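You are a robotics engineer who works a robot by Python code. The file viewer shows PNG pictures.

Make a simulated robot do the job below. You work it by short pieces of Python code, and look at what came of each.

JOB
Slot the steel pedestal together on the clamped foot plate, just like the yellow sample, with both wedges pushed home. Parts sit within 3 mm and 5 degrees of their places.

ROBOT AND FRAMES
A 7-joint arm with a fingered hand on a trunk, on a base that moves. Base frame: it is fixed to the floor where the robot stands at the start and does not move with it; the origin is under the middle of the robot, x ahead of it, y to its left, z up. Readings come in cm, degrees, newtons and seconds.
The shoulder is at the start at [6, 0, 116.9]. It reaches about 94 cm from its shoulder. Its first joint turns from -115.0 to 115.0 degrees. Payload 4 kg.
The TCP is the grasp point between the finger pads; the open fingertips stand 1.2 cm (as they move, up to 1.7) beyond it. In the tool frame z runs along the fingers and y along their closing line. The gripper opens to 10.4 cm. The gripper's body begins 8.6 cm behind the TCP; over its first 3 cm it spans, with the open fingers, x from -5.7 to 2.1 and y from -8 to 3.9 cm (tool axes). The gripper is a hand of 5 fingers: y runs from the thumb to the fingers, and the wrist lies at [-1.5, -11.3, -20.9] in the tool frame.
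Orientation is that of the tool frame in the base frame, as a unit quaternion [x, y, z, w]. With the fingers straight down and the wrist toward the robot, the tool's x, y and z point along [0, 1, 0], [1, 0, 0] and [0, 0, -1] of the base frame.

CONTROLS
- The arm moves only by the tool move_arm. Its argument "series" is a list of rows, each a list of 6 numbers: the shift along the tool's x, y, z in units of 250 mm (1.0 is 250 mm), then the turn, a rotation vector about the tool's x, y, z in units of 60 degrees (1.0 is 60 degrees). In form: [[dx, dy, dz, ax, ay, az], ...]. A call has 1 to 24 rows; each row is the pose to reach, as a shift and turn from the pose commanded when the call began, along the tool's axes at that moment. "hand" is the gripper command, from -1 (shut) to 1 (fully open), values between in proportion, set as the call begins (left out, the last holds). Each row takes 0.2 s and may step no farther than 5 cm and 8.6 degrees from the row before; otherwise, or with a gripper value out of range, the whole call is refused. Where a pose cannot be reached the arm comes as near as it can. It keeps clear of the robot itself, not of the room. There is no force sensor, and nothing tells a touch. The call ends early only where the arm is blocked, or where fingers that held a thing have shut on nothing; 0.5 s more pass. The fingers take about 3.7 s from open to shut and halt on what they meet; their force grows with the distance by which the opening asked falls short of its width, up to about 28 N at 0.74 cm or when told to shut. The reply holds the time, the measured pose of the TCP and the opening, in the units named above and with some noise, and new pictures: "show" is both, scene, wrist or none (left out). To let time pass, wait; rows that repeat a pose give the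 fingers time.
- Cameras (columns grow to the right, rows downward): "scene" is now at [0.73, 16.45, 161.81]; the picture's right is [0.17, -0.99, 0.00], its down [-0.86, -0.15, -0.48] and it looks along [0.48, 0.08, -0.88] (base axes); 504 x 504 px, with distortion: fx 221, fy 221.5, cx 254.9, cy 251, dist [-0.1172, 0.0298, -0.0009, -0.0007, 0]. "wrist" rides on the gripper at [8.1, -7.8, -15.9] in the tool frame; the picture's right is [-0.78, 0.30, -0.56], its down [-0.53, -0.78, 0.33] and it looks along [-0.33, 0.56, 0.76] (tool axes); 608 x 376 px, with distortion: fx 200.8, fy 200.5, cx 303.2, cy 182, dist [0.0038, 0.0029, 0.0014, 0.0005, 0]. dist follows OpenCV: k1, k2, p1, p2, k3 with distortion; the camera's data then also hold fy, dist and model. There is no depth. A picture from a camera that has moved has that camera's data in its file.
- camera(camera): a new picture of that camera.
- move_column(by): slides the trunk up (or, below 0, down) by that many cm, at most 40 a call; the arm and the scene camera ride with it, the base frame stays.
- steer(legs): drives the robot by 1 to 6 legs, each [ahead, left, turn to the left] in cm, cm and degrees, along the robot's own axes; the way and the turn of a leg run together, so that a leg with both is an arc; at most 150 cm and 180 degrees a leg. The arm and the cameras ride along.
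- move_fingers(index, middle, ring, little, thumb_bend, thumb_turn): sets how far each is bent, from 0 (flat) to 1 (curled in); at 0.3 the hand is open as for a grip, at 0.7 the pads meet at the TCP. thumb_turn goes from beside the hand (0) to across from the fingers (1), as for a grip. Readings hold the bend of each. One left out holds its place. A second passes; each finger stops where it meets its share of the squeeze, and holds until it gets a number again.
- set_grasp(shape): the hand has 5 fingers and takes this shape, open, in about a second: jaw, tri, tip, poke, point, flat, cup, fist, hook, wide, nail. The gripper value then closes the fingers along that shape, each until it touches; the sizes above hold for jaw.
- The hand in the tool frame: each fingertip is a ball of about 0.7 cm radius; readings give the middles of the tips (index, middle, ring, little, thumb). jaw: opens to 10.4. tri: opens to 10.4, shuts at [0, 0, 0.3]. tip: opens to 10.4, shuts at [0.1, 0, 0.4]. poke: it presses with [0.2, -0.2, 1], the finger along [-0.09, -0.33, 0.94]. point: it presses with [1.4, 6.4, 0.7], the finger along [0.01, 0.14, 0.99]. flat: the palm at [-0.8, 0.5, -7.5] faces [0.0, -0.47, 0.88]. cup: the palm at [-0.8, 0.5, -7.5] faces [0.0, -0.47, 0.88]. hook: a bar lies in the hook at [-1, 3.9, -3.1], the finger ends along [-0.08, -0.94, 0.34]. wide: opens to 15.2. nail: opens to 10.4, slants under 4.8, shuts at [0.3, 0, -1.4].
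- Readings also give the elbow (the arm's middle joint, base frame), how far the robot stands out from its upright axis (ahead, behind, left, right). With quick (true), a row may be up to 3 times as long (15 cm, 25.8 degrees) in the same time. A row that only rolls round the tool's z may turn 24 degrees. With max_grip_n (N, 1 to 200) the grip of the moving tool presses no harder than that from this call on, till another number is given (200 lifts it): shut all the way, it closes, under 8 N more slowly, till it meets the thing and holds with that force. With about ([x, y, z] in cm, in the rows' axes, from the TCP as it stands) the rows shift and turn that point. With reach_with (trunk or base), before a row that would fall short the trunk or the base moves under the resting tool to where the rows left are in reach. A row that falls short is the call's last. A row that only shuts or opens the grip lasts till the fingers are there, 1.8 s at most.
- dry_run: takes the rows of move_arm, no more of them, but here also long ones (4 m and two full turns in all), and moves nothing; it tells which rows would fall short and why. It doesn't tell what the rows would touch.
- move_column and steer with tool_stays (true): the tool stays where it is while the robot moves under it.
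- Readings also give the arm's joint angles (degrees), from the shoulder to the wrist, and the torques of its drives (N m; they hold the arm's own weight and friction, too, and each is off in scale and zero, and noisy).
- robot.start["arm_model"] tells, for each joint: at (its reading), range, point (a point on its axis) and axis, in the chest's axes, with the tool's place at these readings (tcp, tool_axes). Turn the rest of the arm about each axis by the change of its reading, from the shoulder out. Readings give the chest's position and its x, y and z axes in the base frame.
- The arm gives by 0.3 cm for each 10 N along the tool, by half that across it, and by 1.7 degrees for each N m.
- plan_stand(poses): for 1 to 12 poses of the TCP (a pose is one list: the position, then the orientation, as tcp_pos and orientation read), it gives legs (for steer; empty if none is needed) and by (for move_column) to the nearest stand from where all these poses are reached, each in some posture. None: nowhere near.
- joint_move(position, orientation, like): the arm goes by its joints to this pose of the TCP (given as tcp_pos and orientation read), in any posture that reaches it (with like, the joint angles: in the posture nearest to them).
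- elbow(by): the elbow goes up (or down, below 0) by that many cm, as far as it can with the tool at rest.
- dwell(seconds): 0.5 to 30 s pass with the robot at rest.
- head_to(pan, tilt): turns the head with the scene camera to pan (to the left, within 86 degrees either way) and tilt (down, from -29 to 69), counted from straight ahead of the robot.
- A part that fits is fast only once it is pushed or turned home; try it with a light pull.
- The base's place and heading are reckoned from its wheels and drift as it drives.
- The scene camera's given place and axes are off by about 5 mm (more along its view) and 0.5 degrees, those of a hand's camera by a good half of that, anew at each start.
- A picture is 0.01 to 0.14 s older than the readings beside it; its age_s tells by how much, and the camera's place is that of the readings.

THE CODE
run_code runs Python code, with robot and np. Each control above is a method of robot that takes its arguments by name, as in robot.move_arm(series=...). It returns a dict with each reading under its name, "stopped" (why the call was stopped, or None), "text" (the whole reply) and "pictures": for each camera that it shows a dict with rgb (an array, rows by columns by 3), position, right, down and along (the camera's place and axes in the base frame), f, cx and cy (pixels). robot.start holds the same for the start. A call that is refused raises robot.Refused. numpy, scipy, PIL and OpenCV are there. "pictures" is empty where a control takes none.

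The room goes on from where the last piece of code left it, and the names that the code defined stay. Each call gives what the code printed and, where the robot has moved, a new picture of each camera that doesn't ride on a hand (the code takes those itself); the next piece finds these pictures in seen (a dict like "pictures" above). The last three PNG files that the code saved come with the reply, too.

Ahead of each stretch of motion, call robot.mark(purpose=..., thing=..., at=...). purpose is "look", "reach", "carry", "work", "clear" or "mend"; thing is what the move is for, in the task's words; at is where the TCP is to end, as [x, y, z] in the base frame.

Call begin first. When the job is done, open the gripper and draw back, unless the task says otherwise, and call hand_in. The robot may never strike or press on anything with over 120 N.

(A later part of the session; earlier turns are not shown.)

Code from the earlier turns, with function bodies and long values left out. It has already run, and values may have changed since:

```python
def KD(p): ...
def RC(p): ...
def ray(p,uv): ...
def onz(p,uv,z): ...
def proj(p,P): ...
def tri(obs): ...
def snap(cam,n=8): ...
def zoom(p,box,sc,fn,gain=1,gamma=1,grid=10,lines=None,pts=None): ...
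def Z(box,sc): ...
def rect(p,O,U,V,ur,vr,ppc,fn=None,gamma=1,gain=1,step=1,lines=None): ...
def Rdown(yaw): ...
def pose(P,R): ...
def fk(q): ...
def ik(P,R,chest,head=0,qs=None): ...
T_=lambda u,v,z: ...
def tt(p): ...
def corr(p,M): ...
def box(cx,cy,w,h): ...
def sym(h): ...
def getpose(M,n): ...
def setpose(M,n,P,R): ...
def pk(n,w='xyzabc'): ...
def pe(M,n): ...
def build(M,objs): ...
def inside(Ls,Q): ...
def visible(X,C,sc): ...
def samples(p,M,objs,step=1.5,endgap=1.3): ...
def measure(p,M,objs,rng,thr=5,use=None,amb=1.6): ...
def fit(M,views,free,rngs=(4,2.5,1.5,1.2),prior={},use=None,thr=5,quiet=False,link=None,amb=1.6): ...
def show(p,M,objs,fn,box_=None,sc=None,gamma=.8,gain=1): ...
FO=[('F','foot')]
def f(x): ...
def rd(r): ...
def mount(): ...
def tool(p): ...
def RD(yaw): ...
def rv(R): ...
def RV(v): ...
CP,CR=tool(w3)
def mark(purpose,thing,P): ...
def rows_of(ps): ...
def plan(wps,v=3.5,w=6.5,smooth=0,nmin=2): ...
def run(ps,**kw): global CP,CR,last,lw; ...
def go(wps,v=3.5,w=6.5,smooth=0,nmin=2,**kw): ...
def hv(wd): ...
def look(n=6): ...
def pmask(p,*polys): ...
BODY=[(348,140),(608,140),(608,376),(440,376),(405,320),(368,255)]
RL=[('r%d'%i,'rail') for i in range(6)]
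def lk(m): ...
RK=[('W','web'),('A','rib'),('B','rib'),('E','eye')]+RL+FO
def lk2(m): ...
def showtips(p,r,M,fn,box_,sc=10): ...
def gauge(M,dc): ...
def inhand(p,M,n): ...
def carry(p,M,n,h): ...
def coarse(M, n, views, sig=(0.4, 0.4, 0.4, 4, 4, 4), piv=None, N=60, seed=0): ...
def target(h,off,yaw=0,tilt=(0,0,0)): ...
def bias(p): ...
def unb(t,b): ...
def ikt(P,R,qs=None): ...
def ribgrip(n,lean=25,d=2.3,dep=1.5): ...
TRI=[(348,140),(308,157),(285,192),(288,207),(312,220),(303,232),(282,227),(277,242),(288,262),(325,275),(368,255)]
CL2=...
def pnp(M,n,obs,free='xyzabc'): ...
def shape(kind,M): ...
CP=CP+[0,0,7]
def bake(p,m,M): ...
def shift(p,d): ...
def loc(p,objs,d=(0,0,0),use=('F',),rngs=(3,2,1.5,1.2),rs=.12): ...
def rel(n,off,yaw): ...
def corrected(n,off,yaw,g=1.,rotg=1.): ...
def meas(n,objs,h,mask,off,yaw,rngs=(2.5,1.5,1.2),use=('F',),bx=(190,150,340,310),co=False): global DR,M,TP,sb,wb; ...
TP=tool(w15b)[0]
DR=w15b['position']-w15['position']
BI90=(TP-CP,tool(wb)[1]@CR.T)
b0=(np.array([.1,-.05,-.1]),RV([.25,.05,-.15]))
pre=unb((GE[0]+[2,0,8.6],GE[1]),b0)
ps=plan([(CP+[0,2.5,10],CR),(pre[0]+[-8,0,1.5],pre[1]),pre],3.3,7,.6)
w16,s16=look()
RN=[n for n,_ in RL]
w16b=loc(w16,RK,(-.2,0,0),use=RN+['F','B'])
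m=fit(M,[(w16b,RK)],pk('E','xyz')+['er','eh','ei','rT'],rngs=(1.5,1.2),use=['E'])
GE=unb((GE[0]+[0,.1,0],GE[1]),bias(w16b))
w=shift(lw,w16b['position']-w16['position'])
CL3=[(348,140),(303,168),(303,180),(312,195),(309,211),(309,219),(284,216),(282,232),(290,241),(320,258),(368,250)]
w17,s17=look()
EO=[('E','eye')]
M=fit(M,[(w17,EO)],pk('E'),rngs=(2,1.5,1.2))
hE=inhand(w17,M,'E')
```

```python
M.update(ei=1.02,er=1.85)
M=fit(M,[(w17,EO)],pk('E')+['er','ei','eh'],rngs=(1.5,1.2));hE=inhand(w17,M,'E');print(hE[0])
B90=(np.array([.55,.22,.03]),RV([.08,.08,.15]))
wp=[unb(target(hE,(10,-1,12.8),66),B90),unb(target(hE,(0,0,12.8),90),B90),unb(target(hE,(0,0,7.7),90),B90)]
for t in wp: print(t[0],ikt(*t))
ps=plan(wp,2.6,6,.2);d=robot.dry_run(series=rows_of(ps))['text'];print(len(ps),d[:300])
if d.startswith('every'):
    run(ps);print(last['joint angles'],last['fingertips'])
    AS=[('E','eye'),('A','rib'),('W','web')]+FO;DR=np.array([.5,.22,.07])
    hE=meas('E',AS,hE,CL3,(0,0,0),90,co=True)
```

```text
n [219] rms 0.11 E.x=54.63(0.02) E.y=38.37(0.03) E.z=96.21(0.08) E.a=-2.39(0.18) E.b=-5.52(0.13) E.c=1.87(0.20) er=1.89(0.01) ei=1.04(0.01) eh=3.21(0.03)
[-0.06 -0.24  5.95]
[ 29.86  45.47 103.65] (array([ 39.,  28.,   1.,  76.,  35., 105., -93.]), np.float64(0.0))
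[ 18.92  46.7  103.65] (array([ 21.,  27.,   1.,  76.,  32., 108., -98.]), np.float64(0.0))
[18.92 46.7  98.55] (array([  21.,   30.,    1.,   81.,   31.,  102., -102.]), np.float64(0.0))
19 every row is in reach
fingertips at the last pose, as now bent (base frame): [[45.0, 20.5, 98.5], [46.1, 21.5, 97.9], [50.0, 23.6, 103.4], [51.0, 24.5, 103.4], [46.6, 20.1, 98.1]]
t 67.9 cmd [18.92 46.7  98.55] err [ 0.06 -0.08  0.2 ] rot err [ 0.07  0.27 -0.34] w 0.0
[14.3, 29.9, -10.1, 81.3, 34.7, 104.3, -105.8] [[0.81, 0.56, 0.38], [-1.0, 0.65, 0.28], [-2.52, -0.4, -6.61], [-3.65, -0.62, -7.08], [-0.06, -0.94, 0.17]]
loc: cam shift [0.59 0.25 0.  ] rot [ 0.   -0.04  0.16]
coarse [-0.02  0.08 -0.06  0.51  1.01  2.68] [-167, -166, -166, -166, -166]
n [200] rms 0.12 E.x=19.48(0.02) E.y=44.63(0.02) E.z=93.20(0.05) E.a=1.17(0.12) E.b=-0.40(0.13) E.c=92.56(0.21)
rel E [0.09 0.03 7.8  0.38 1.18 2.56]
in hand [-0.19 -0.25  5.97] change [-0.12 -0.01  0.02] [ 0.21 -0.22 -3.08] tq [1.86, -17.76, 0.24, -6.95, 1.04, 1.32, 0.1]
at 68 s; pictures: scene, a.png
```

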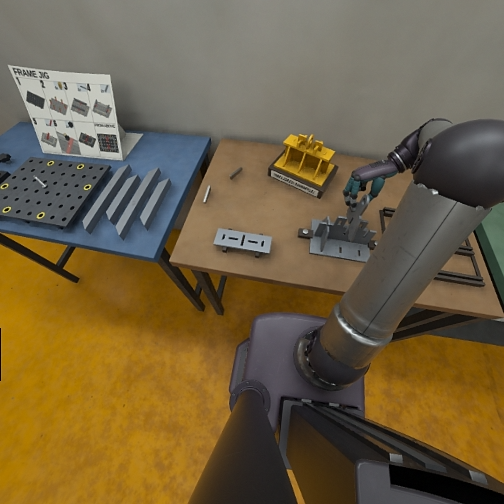

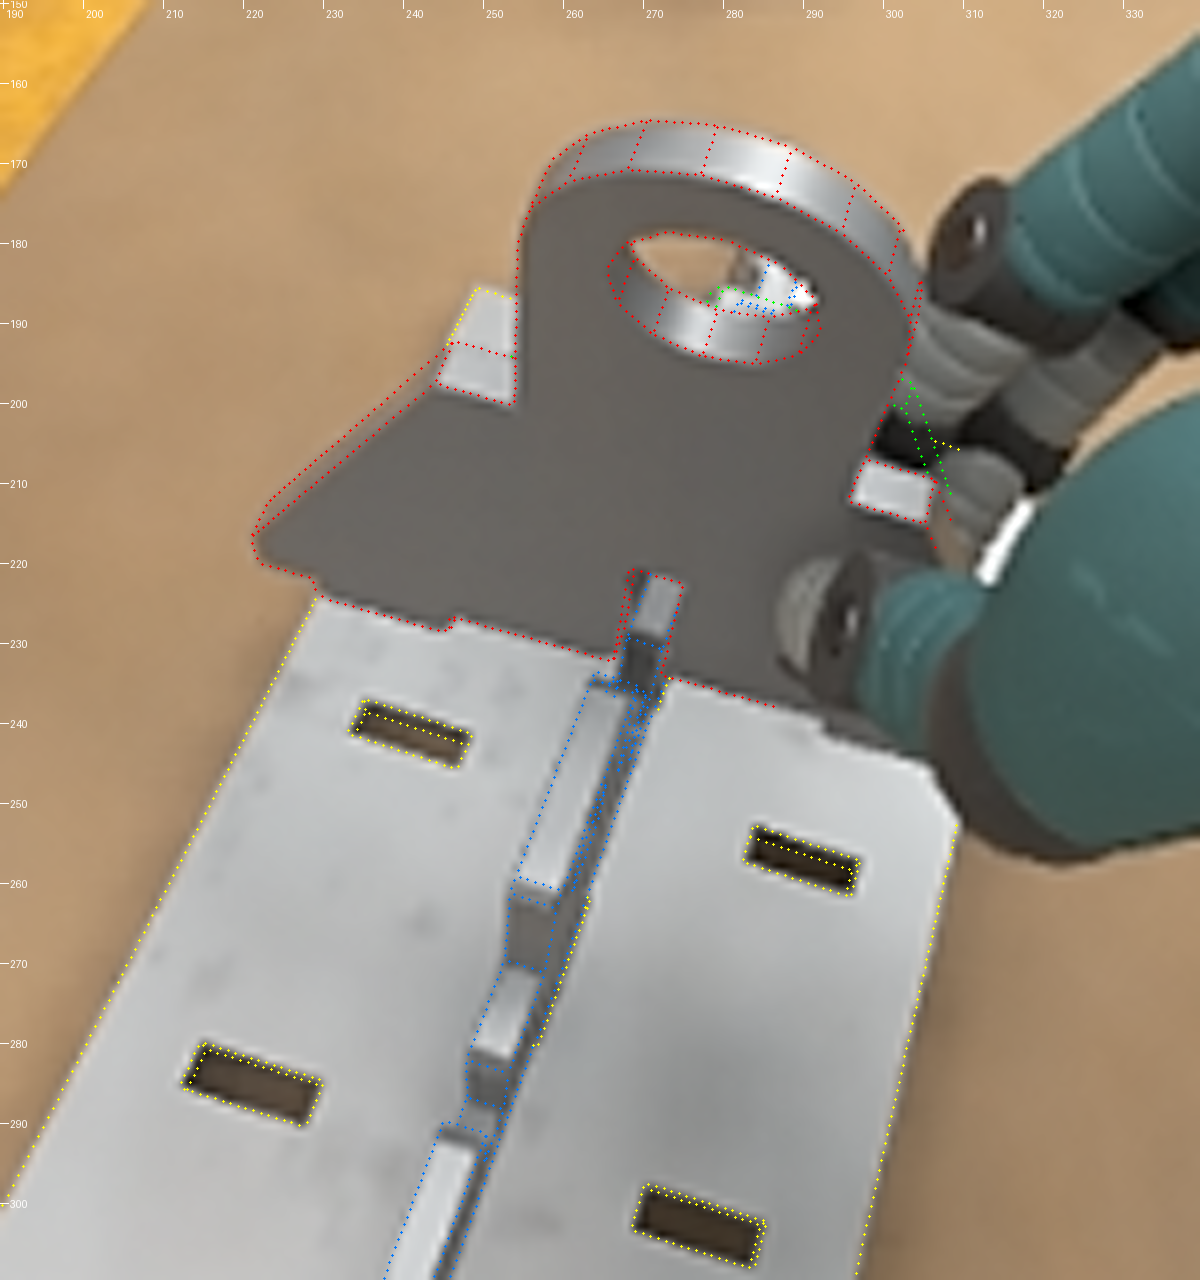

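```python
t=corrected('E',(0.02,0,7.3),89.6);go([t,(t[0]+[0,0,-3.4],t[1])],v=.8,w=1.5)
hE=meas('E',AS,hE,CL3,(0,0,0),90)
```

```text
t 70.1 cmd [18.85 46.7  94.64] err [ 0.12  0.05 -0.02] rot err [0.25 0.29 0.05] w 0.0
loc: cam shift [ 0.5   0.26 -0.01] rot [-0.01 -0.04  0.21]
n [197] rms 0.11 E.x=19.43(0.02) E.y=44.73(0.02) E.z=89.07(0.06) E.a=-0.34(0.13) E.b=-0.44(0.15) E.c=90.10(0.20)
rel E [ 0.04  0.13  3.67  0.44 -0.34  0.1 ]
in hand [-0.17 -0.29  5.96] change [ 0.01 -0.05 -0.01] [ 0.33 -0.3   0.08] tq [1.56, -17.36, 0.77, -6.42, 1.03, 1.29, 0.11]
at 70 s; pictures: scene, a.png
```

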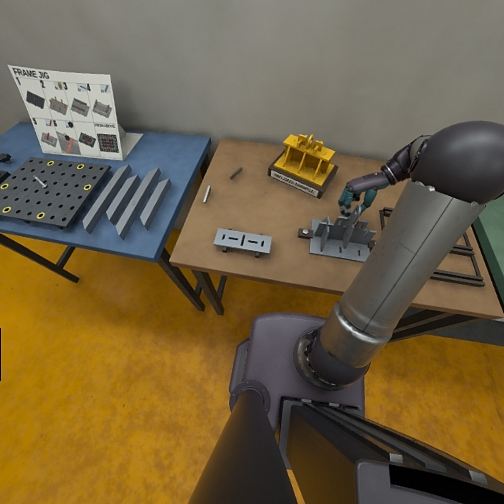

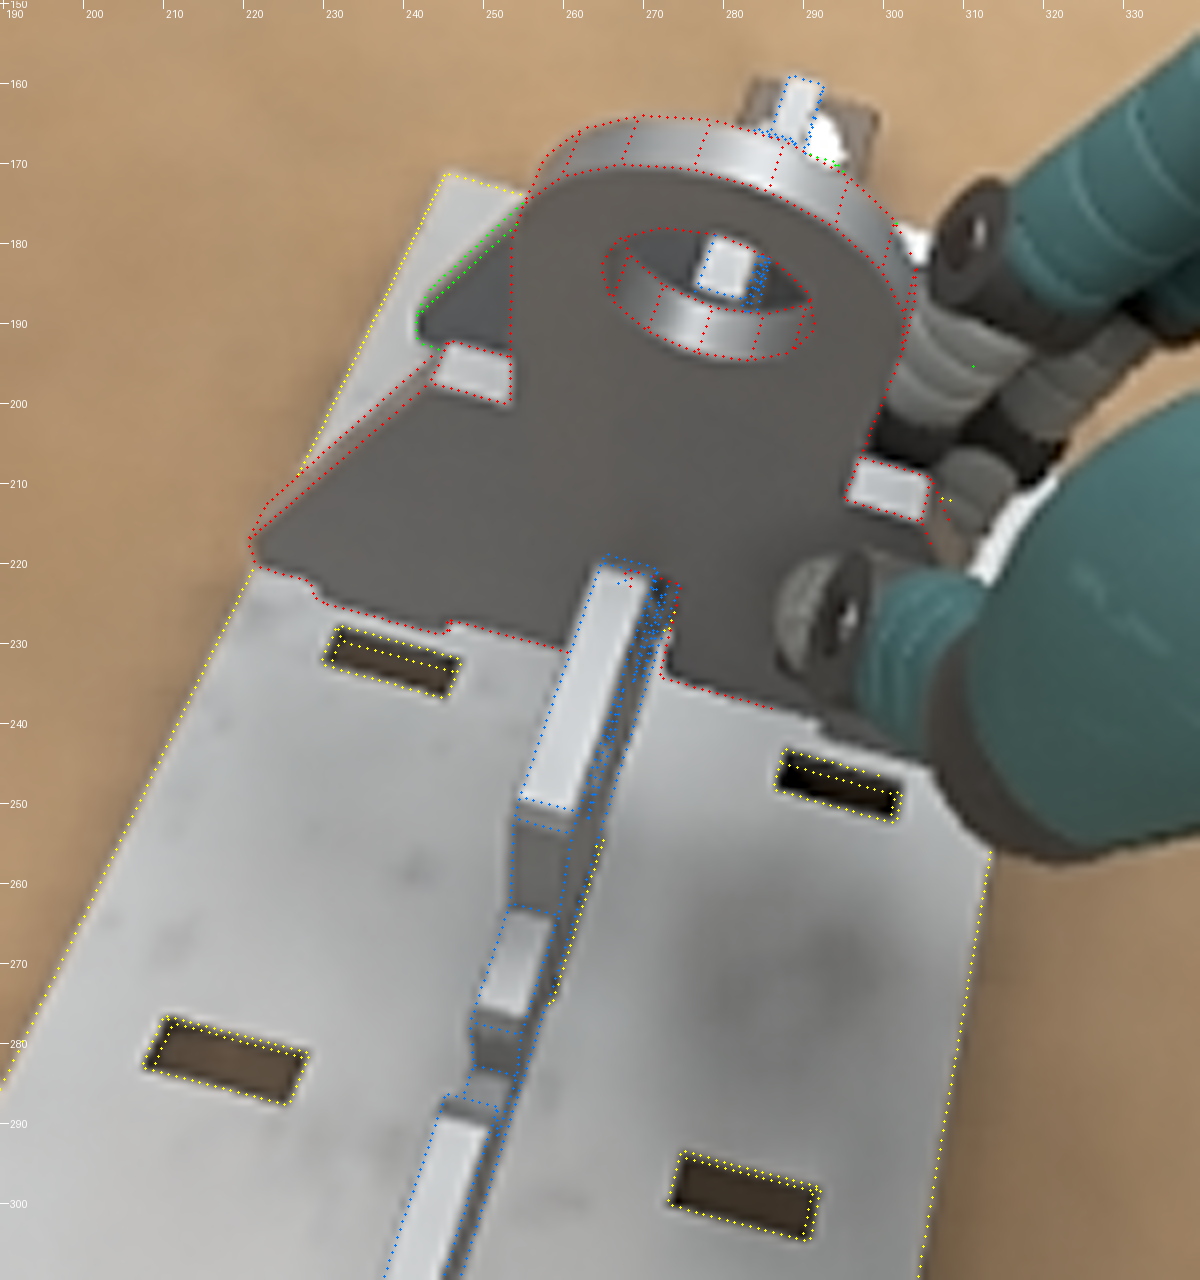

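```python
t=corrected('E',(0.03,-.02,3.67),90,rotg=.6);run([t,t]+[(t[0]+[0,0,-z],t[1]) for z in(.15,.4,.8,1.3,1.8,2.25,2.55)])
hE=meas('E',AS,hE,CL3,(0,0,0),90)
```

```text
t 72.3 cmd [18.86 46.58 92.08] err [ 0.18 -0.02 -0.03] rot err [0.2  0.13 0.1 ] w 0.0
loc: cam shift [0.44 0.22 0.  ] rot [-0.01 -0.1   0.21]
n [184] rms 0.11 E.x=19.44(0.02) E.y=44.55(0.02) E.z=86.51(0.05) E.a=-0.01(0.14) E.b=-0.98(0.13) E.c=90.09(0.22)
rel E [ 0.05 -0.05  1.11  0.98 -0.01  0.09]
in hand [-0.25 -0.27  5.94] change [-0.08  0.03 -0.03] [-0.37 -0.82 -0.19] tq [1.72, -17.41, 0.46, -6.01, 0.86, 1.45, 0.12]
at 72 s; pictures: scene, a.png
```

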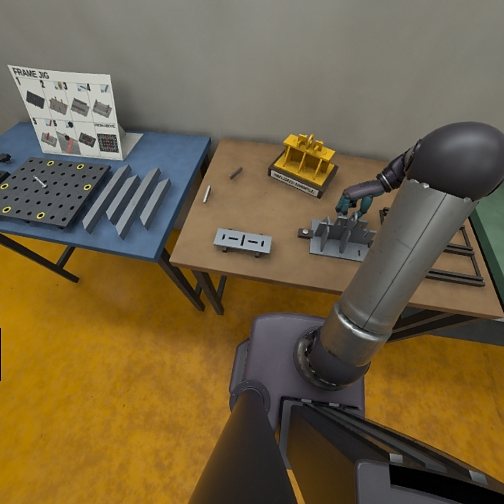

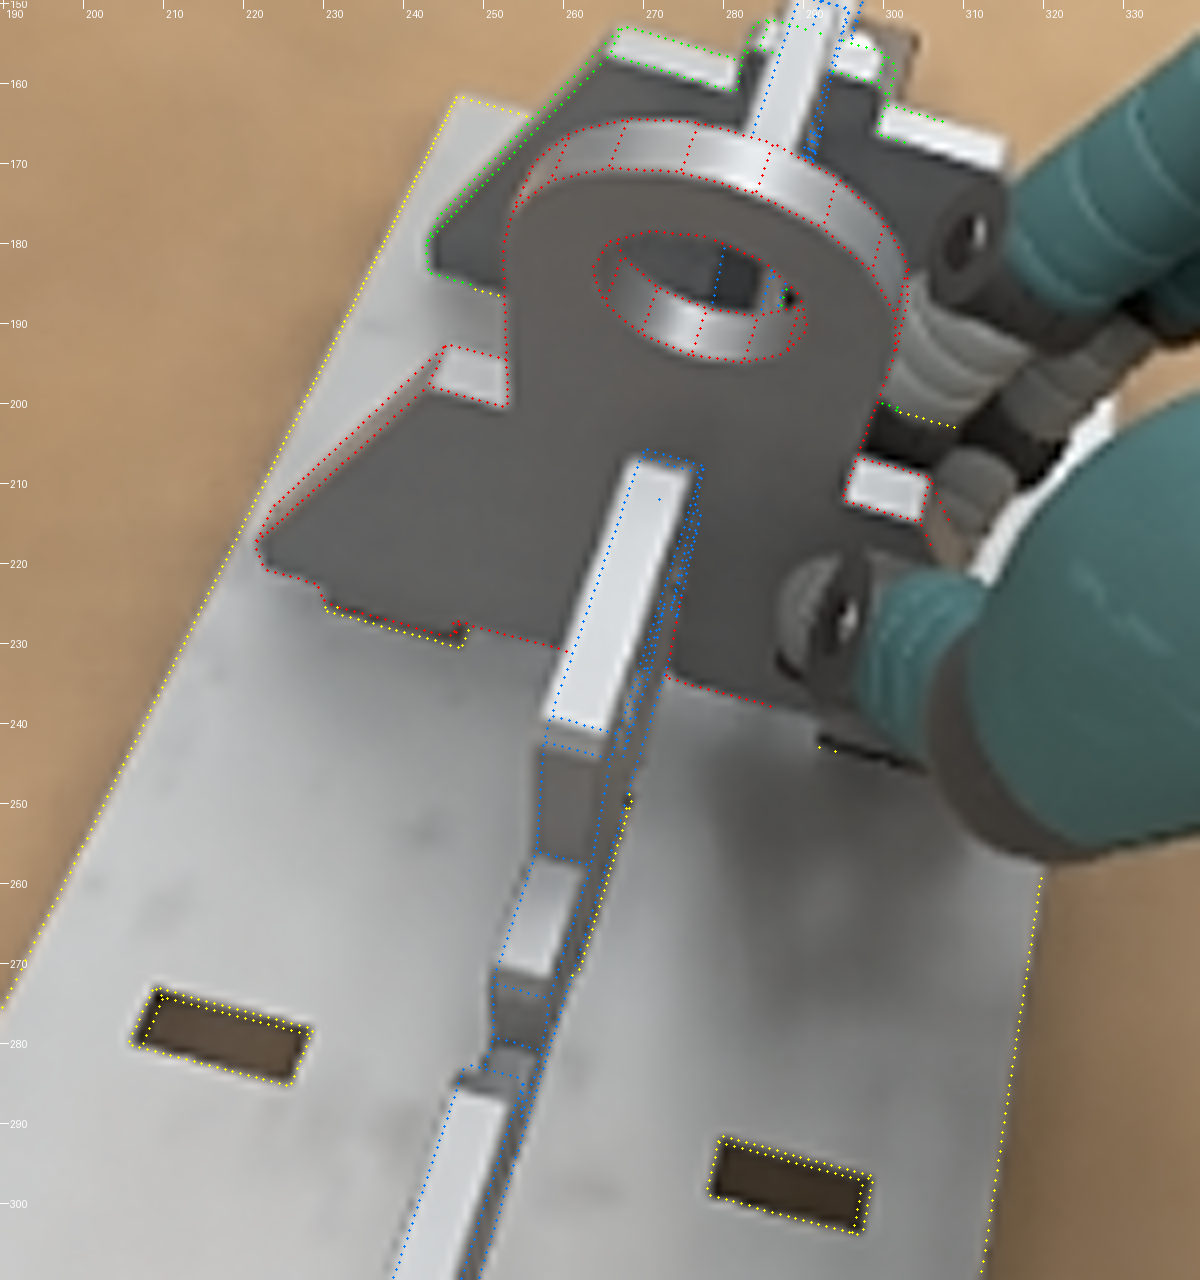

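```python
t=corrected('E',(-.01,-.03,1.0),90,rotg=.7);run([t]+[(t[0]+[0,0,-z],t[1]) for z in(.15,.4,.65,.9,1.1,1.2)])
hE=meas('E',AS,hE,CL3,(0,0,0),90)
```

```text
t 73.9 cmd [18.8  46.66 90.74] err [0.16 0.1  0.24] rot err [-0.02 -0.09 -0.25] w 0.0
loc: cam shift [0.48 0.19 0.02] rot [-0.   -0.08  0.23]
n [183] rms 0.11 E.x=19.35(0.02) E.y=44.59(0.02) E.z=85.50(0.05) E.a=0.33(0.14) E.b=0.05(0.14) E.c=89.96(0.23)
rel E [-0.04 -0.01  0.1  -0.05  0.33 -0.04]
in hand [-0.21 -0.22  5.96] change [0.04 0.04 0.02] [-0.36  0.18 -0.45] tq [0.25, -14.57, 1.09, -5.42, 0.94, 0.05, 0.02]
at 74 s; pictures: scene, a.png
```

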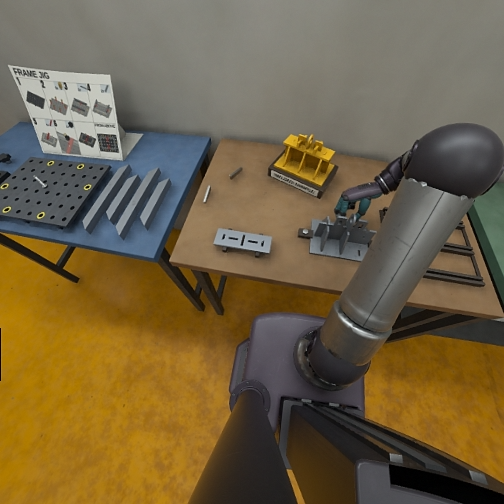

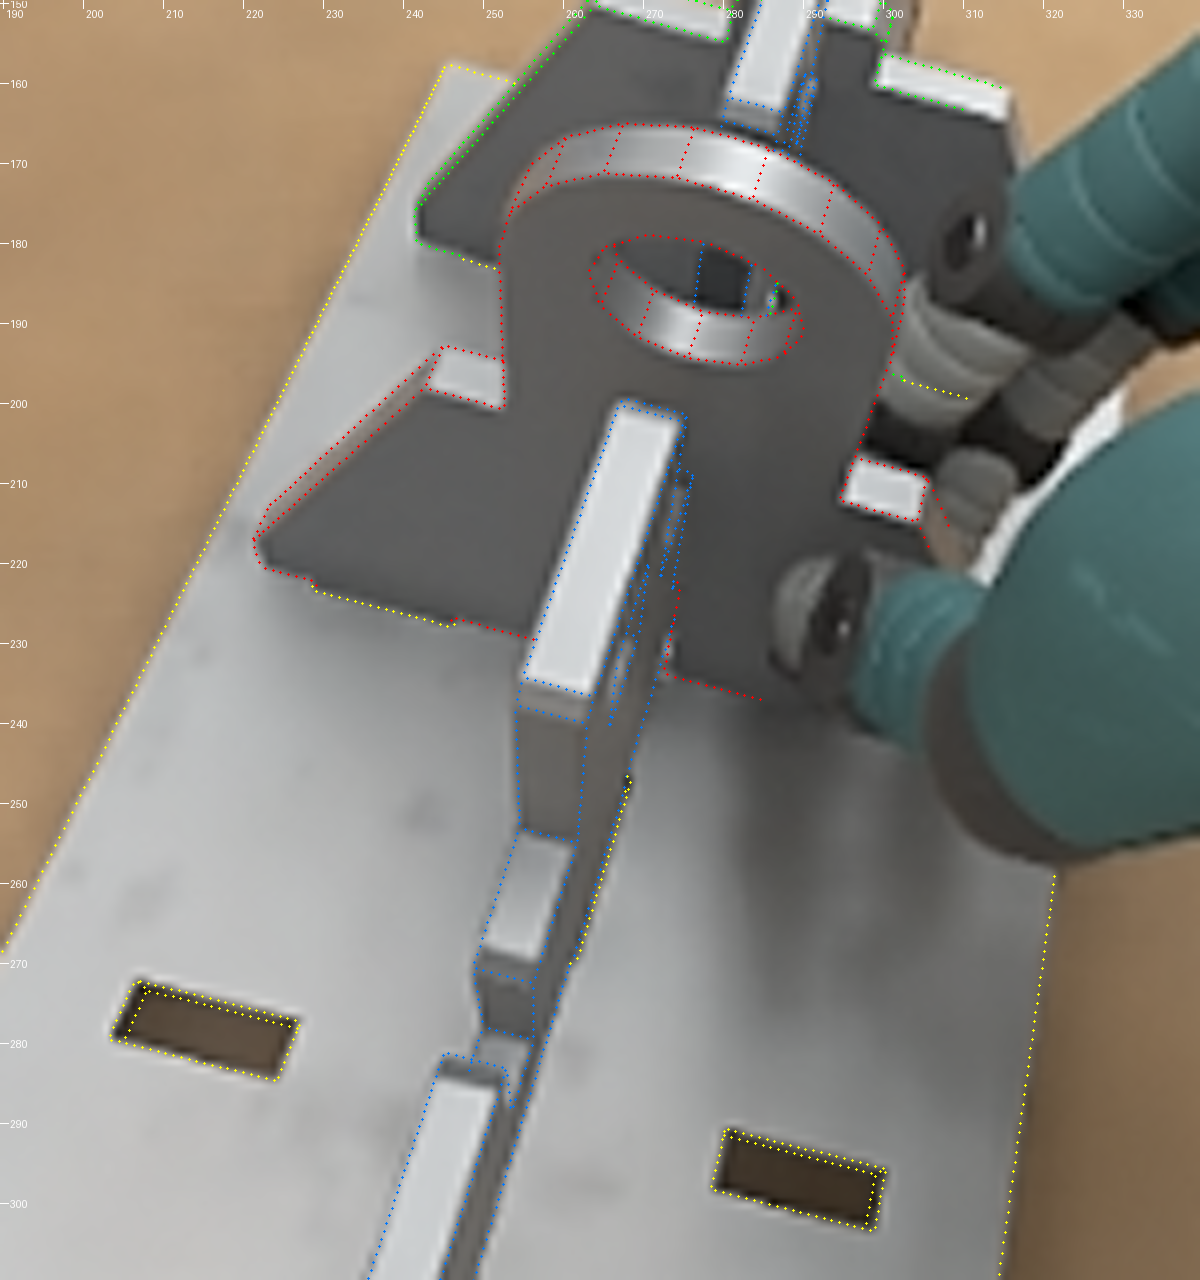

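```python
print(TP-CP)
setpose(M,'E',pe(M,'F')[:3],(0,0,90))
mark('clear','eye rib',CP+[0,4,10])
run([(CP,CR)],hand=hv(2.6))
GB=ribgrip('B',18,2.35,1.7)
pre=unb((GB[0]+[1,0,5.2],GB[1]),b0)
ps=plan([(CP+[0,4,10.5],CR),(pre[0]+[-6,-1,3.5],pre[1]),pre],3.3,7,.6);d=robot.dry_run(series=rows_of(ps))['text'];print(len(ps),d[:60])
assert d.startswith('every')
mark('reach','last rib',GB[0])
run(ps);print(last['fingertips'],last['joint angles'])
w18,s18=look();pmask(w18,BODY,TRI)
w18b=loc(w18,RK,(-.1,0,0),use=RN+['F','B','W','E'])
m=fit(M,[(w18b,RK)],pk('B','xy'),rngs=(3,2,1.5,1.2),use=['B']);print(pe(M,'B'))
m=fit(m,[(w18b,RK)],pk('E','z')+pk('A','z')+pk('W','z'),rngs=(2,1.5,1.2),use=['E','A','W'])
show(w18b,m,RK,'a.png',(0,80,340,300))
```

```text
[0.66 0.25 0.25]
t 75.5 cmd [18.8  46.66 90.74] err [ 0.26 -0.01 -0.05] rot err [-0.12 -0.15 -0.4 ] w 2.65
20 every row is in reach
fingertips at the last pose, as now be
t 80.2 cmd [53.62 59.71 96.28] err [ 0.36  0.18 -0.21] rot err [ 0.18  0.21 -0.2 ] w 2.66
[[0.94, 2.02, 0.37], [-0.99, 2.04, 0.39], [-2.44, -0.65, -5.57], [-3.72, -0.82, -6.17], [0.0, -2.13, 0.38]] [40.2, 52.8, -27.0, 48.1, 62.3, 79.0, -59.6]
loc: cam shift [-0.31  0.1  -0.44] rot [-0.24  0.25  0.28]
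n [88] rms 0.15 B.x=49.99(0.02) B.y=59.56(0.01)
[50.27 59.61 85.39  0.    0.    0.23]
numpy/_core/fromnumeric.py:3860: RuntimeWarning: Mean of empty slice.
  return _methods._mean(a, axis=axis, dtype=dtype,
numpy/_core/_methods.py:144: RuntimeWarning: invalid value encountered in scalar divide
  ret = ret.dtype.type(ret / rcount)
n [0] rms nan E.z=85.40(0.00) A.z=85.40(0.00) W.z=85.40(0.00)
at 80 s; pictures: scene, a.png
```

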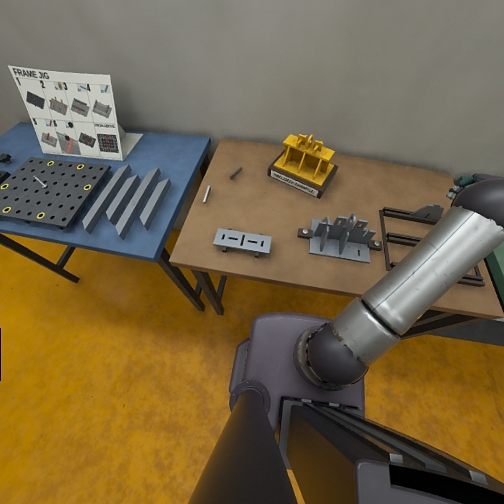

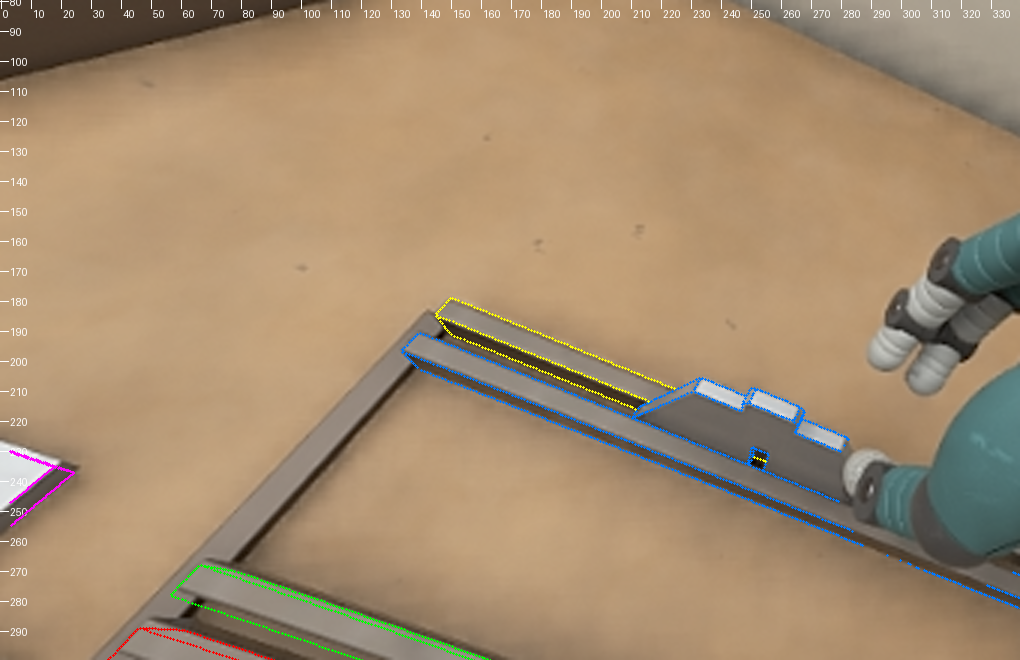

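```python
m=coarse(M,'B',[(w18,RK)],sig=(.4,.4,.3,.1,.1,.1))
m=fit(m,[(w18,RK)],pk('B','xyz'),rngs=(2,1.5,1.2),use=['B'])
d_=pe(M,'B')[:3]-pe(m,'B')[:3];print(d_)
w18b=loc(w18,RK,d_,use=RN+['F','B'])
m=fit(M,[(w18b,RK)],pk('B','xy'),rngs=(3,2,1.5,1.2),use=['B']);print(pe(M,'B'),bias(w18b)[0])
show(w18b,m,RK,'a.png',(0,150,340,376))
```

```text
coarse [ 0.09  0.16 -0.08 -0.    0.   -0.  ] [-68, -68, -68, -68, -68]
n [88] rms 0.14 B.x=50.36(0.02) B.y=59.73(0.06) B.z=85.40(0.17)
[-0.09 -0.12 -0.01]
loc: cam shift [-0.03 -0.18  0.17] rot [-0.02  0.02  0.27]
n [89] rms 0.12 B.x=50.28(0.02) B.y=59.60(0.01)
[50.27 59.61 85.39  0.    0.    0.23] [ 0.29  0.01 -0.04]
at 80 s; pictures: a.png
```

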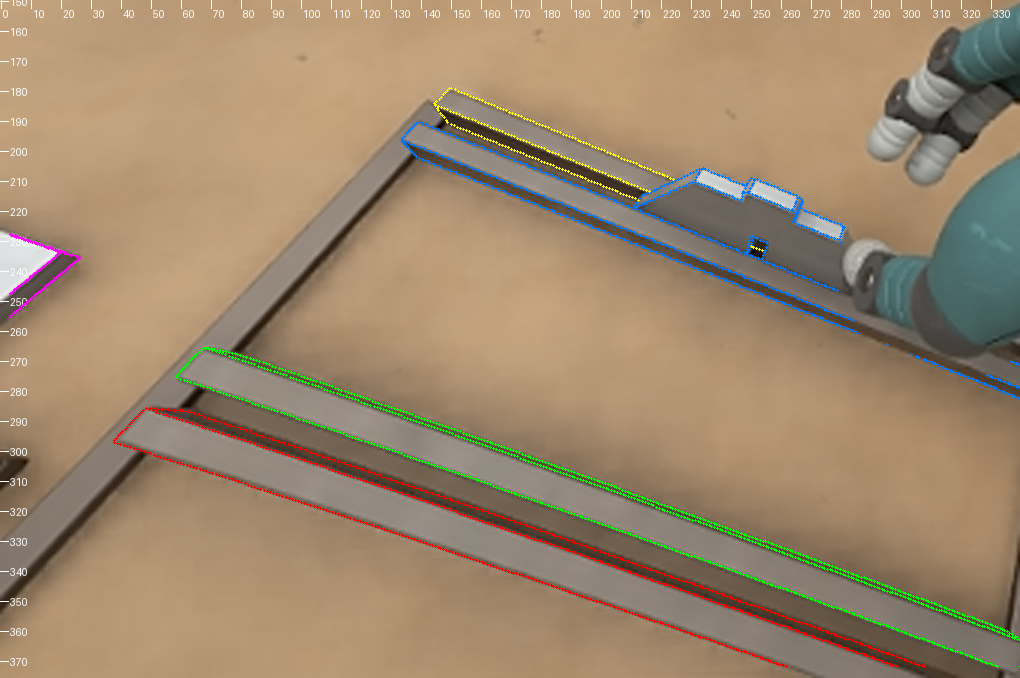

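```python
GB=ribgrip('B',18,2.35,1.7);GB=unb((GB[0]+[0,.07,0],GB[1]),bias(w18b))
go([GB],v=1.8)
run([(CP,CR)],hand=-1);print(last['fingertips'])
w=shift(lw,w18b['position']-w18['position']);hB=inhand(w,M,'B');print(hB[0])
mark('carry','last rib',target(hB,(6,0,0),90)[0])
go([(CP+[0,0,4],CR),(CP+[-3,-2,8.5],CR)],v=2,smooth=.5);print(last['fingertips'])
w19,s19=look();pmask(w19,BODY,CL2);BO=[('B','rib')]
carry(w19,M,'B',hB);P_=tool(w19)[0];Q_,S_=getpose(M,'B');dR=RV([-2.3,-4,1]);setpose(M,'B',P_+dR@(Q_-P_),dR@S_)
M=coarse(M,'B',[(w19,BO)],piv=P_,sig=(.1,.1,.2,1.5,1.5,1.5))
M=fit(M,[(w19,BO)],pk('B'),rngs=(2,1.5,1.2));hB=inhand(w19,M,'B');print(hB[0])
show(w19,M,BO,'a.png',(200,150,330,270))
```

```text
t 82.1 cmd [52.42 59.72 91.02] err [ 0.22  0.07 -0.2 ] rot err [ 0.09  0.31 -0.03] w 2.66
t 83.9 cmd [52.42 59.72 91.02] err [ 0.21  0.08 -0.24] rot err [ 0.13  0.35 -0.03] w 0.0
[[0.8, 0.46, 0.42], [-1.0, 0.48, 0.37], [-2.47, -0.72, -6.05], [-3.61, -0.7, -6.65], [-0.08, -0.9, 0.36]]
[ 0.49 -0.01  6.01]
t 85.8 cmd [49.42 57.72 99.52] err [ 0.16  0.17 -0.05] rot err [ 0.13  0.11 -0.02] w 0.0
[[0.8, 0.46, 0.42], [-1.0, 0.48, 0.37], [-2.52, -0.4, -6.66], [-3.69, -0.61, -7.08], [-0.08, -0.9, 0.36]]
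coarse [ 0.11  0.1   0.12 -1.44 -0.67 -2.55] [-112, -112, -112, -112, -112]
n [154] rms 0.09 B.x=47.77(0.03) B.y=57.65(0.03) B.z=93.89(0.09) B.a=-3.61(0.17) B.b=-4.36(0.24) B.c=-0.78(0.23)
[ 0.01 -0.24  5.86]
at 86 s; pictures: scene, a.png
```

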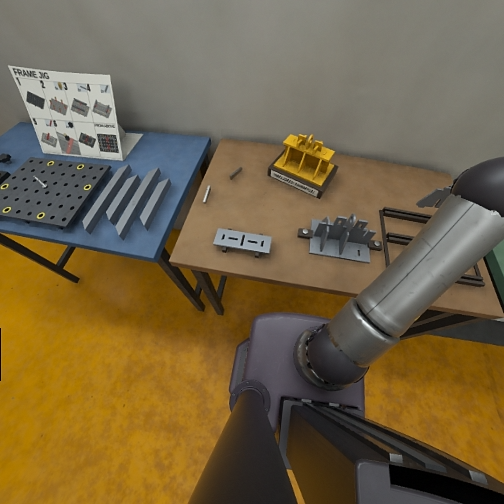

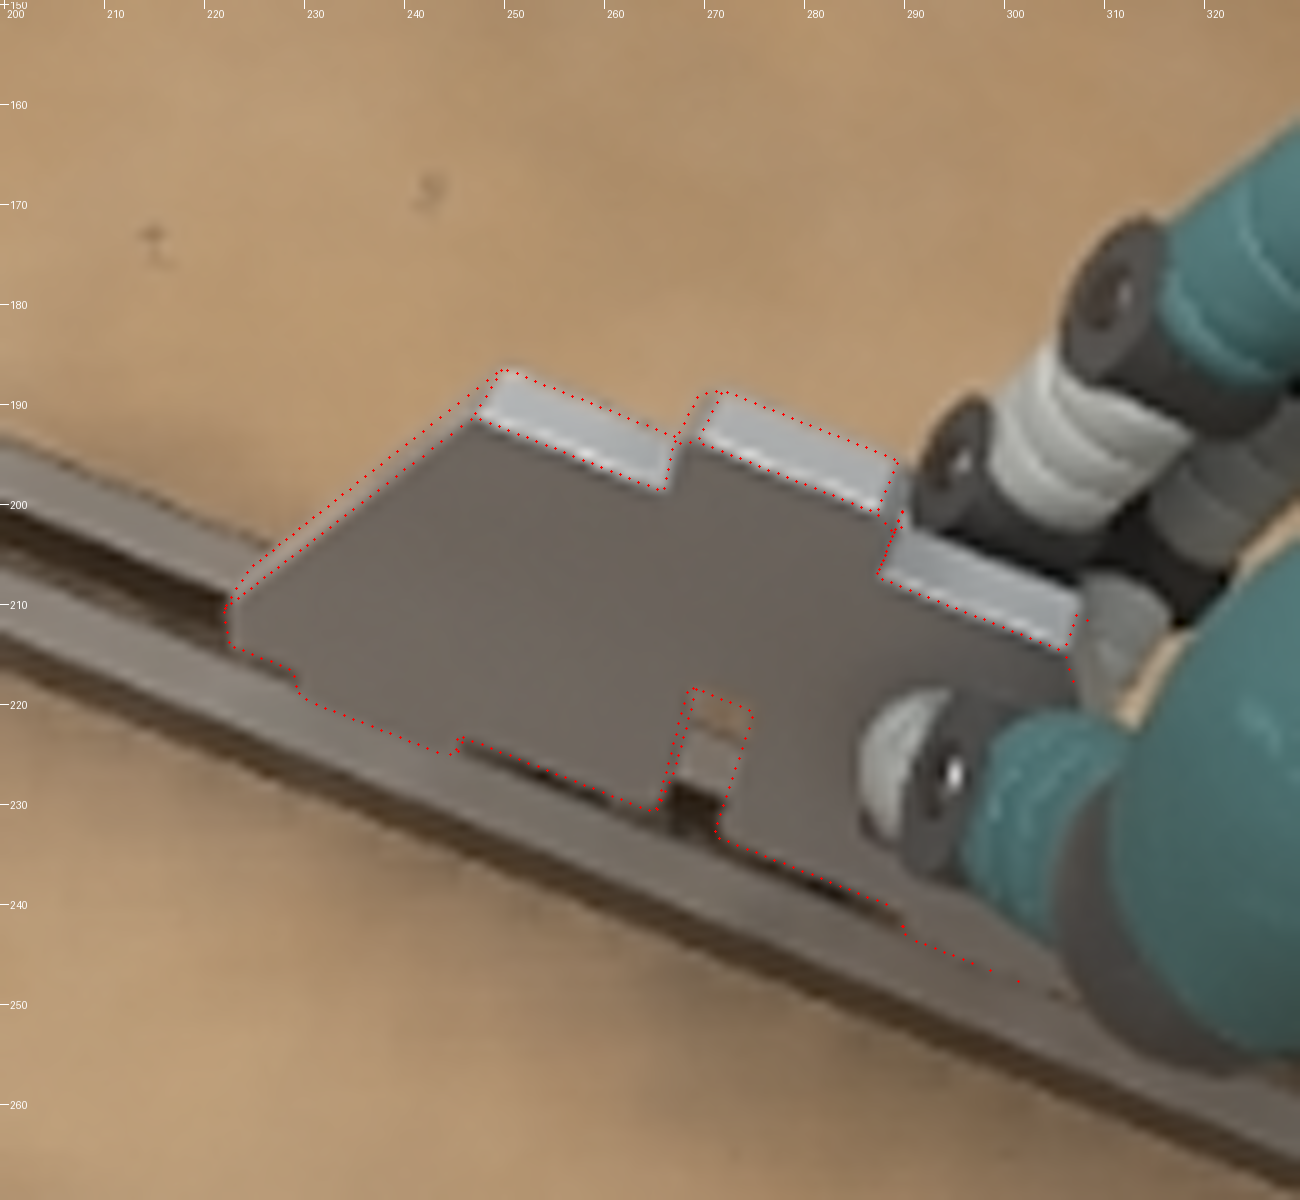

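```python
B90=(np.array([.6,.22,.08]),RV([.08,.08,0]))
wp=[unb(target(hB,(9,.5,9.2),86),B90),unb(target(hB,(6,0,8.8),88.5),B90),unb(target(hB,(6,0,7.7),88.5),B90)]
for t in wp: print(t[0],ikt(*t))
ps=plan(wp,2.2,6.5,.3);d=robot.dry_run(series=rows_of(ps))['text'];print(len(ps),d[:60])
assert d.startswith('every')
run(ps);print(last['joint angles'],last['fingertips'])
AS=[('B','rib'),('E','eye'),('A','rib'),('W','web')]+FO;DR=np.array([.5,.22,.03])
hB=meas('B',AS,hB,CL2,(6,0,0),90,co=True,use=('F','W','E','A'),bx=(190,130,340,310))
```

```text
[28.03 47.1  99.95] (array([  31.,   35.,    1.,   71.,   28.,  110., -108.]), np.float64(0.0))
[24.93 46.6  99.55] (array([  28.,   33.,    1.,   75.,   28.,  108., -108.]), np.float64(0.0))
[24.93 46.6  98.45] (array([  28.,   33.,    1.,   76.,   28.,  106., -109.]), np.float64(0.0))
18 every row is in reach
fingertips at the last pose, as now be
t 89.9 cmd [24.93 46.6  98.45] err [ 0.06  0.21 -0.14] rot err [0.33 0.33 0.2 ] w 0.0
[19.7, 34.0, -12.1, 75.9, 32.8, 109.0, -113.7] [[0.8, 0.46, 0.42], [-1.0, 0.48, 0.37], [-2.52, -0.4, -6.66], [-3.69, -0.61, -7.08], [-0.14, -1.02, 0.27]]
loc: cam shift [0.54 0.12 0.05] rot [-0.02 -0.05  0.08]
coarse [-0.04  0.03 -0.07  0.45 -0.19  0.3 ] [-122, -122, -122, -122, -122]
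n [133] rms 0.10 B.x=25.39(0.05) B.y=44.74(0.05) B.z=92.86(0.11) B.a=0.07(0.20) B.b=-0.39(0.33) B.c=89.32(0.24)
rel B [-0.    0.14  7.46  0.39  0.07 -0.68]
in hand [-0.03 -0.23  5.91] change [-0.04  0.    0.05] [ 0.33 -0.12 -0.46] tq [1.89, -18.7, 0.17, -6.88, 0.84, 1.22, 0.05]
at 90 s; pictures: scene, a.png
```

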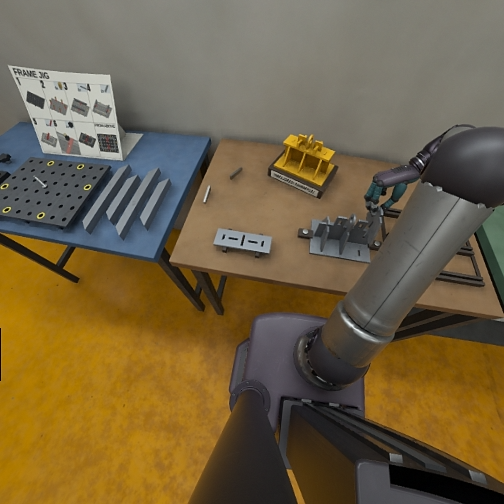

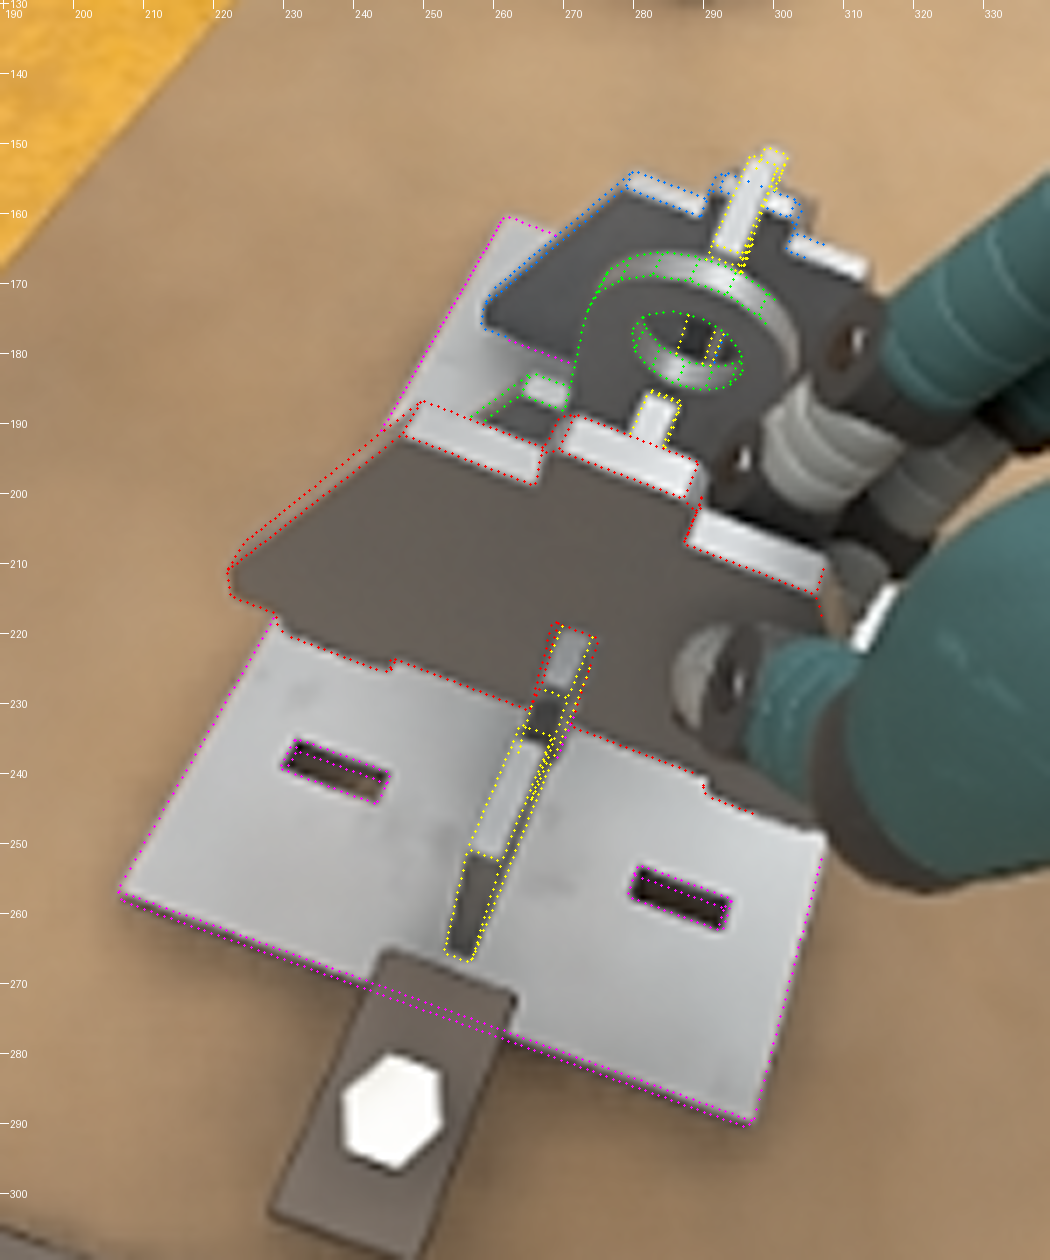

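```python
US=('F','W','E','A')
t=corrected('B',(6.0,-.02,7.3),89.8);run([t]+[(t[0]+[0,0,-z],t[1]) for z in(.15,.6,1.3,2.1,2.8,3.2,3.4)])
hB=meas('B',AS,hB,CL2,(6,0,0),90,use=US,bx=(190,130,340,310))
```

```text
t 92.0 cmd [24.9  46.49 94.88] err [0.03 0.09 0.01] rot err [ 0.26  0.42 -0.32] w 0.0
loc: cam shift [ 0.59  0.16 -0.04] rot [-0.02 -0.05  0.09]
n [134] rms 0.09 B.x=25.38(0.04) B.y=44.50(0.04) B.z=89.37(0.10) B.a=0.09(0.18) B.b=0.05(0.31) B.c=89.29(0.23)
rel B [-0.01 -0.1   3.97 -0.05  0.09 -0.71]
in hand [-0.03 -0.24  5.9 ] change [-0.   -0.   -0.01] [-0.01 -0.02 -0.01] tq [1.67, -18.61, 0.23, -6.43, 0.77, 1.3, 0.05]
at 92 s; pictures: scene, a.png
```

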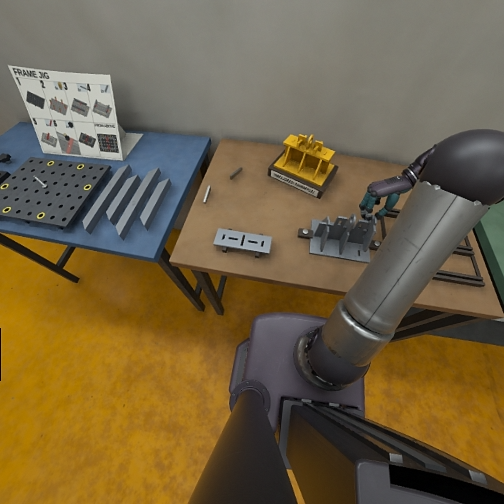

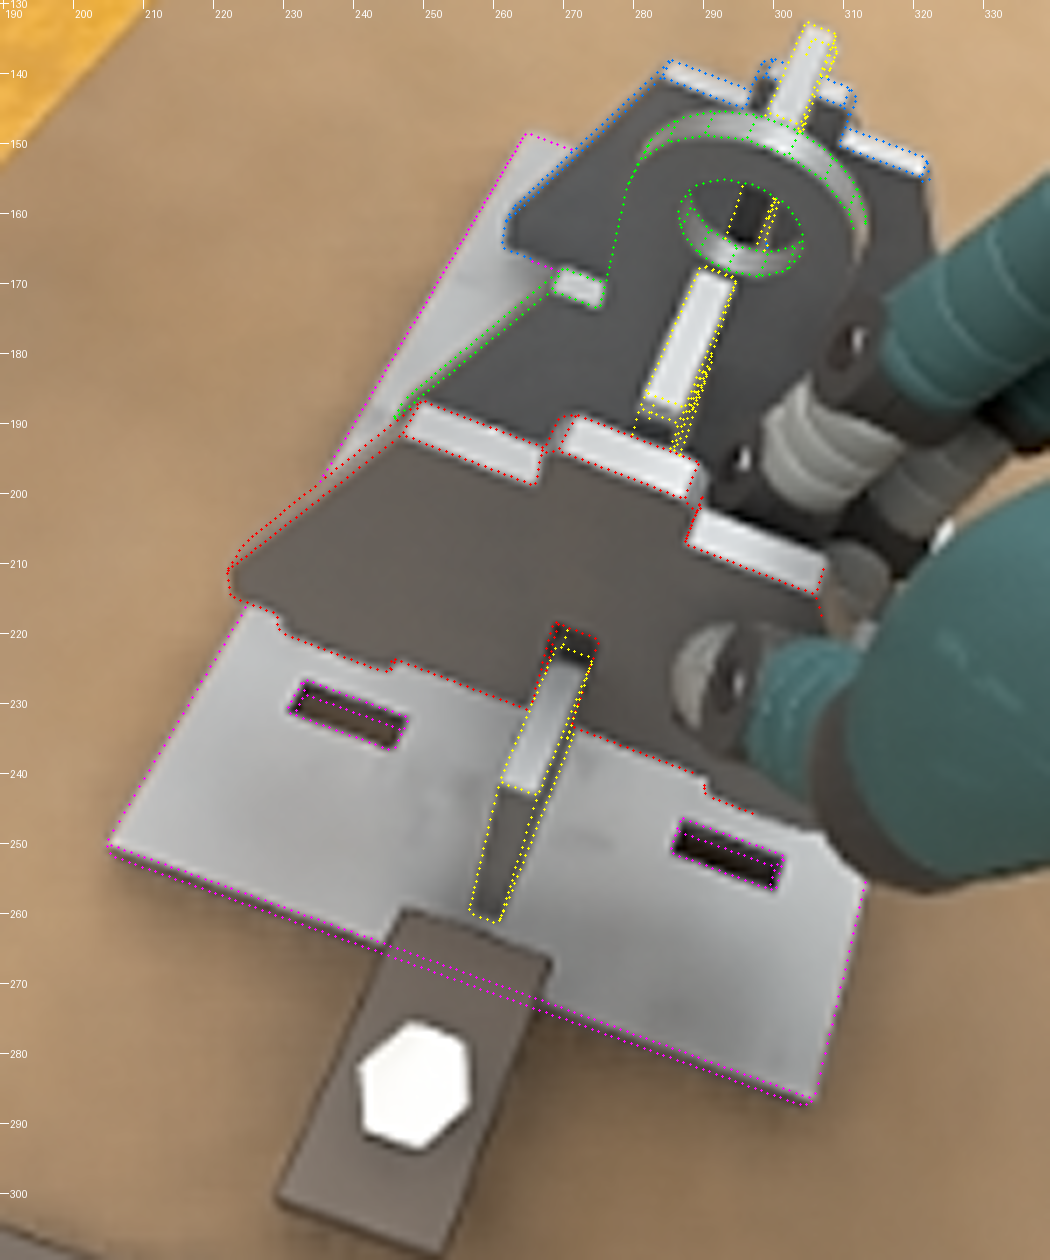

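```python
t=corrected('B',(6.01,-.02,3.85),90);run([t]+[(t[0]+[0,0,-z],t[1]) for z in(.1,.3,.6,1.1,1.7,2.2,2.55,2.7)])
hB=meas('B',AS,hB,CL2,(6,0,0),90,use=US,bx=(190,130,340,310))
```

```text
t 95.0 cmd [24.89 46.56 92.06] err [ 0.18  0.06 -0.29] rot err [-0.06  0.29 -0.12] w 0.0
loc: cam shift [0.53 0.27 0.16] rot [-0.03 -0.07  0.19]
n [147] rms 0.10 B.x=25.58(0.04) B.y=44.55(0.04) B.z=86.53(0.10) B.a=1.12(0.19) B.b=0.40(0.26) B.c=92.93(0.24)
rel B [ 0.19 -0.05  1.13 -0.43  1.11  2.92]
in hand [ 0.04 -0.28  5.86] change [ 0.07 -0.05 -0.04] [-0.17  0.27 -2.89] tq [2.52, -18.31, -0.35, -6.53, 0.27, 1.13, 0.04]
at 95 s; pictures: scene, a.png
```

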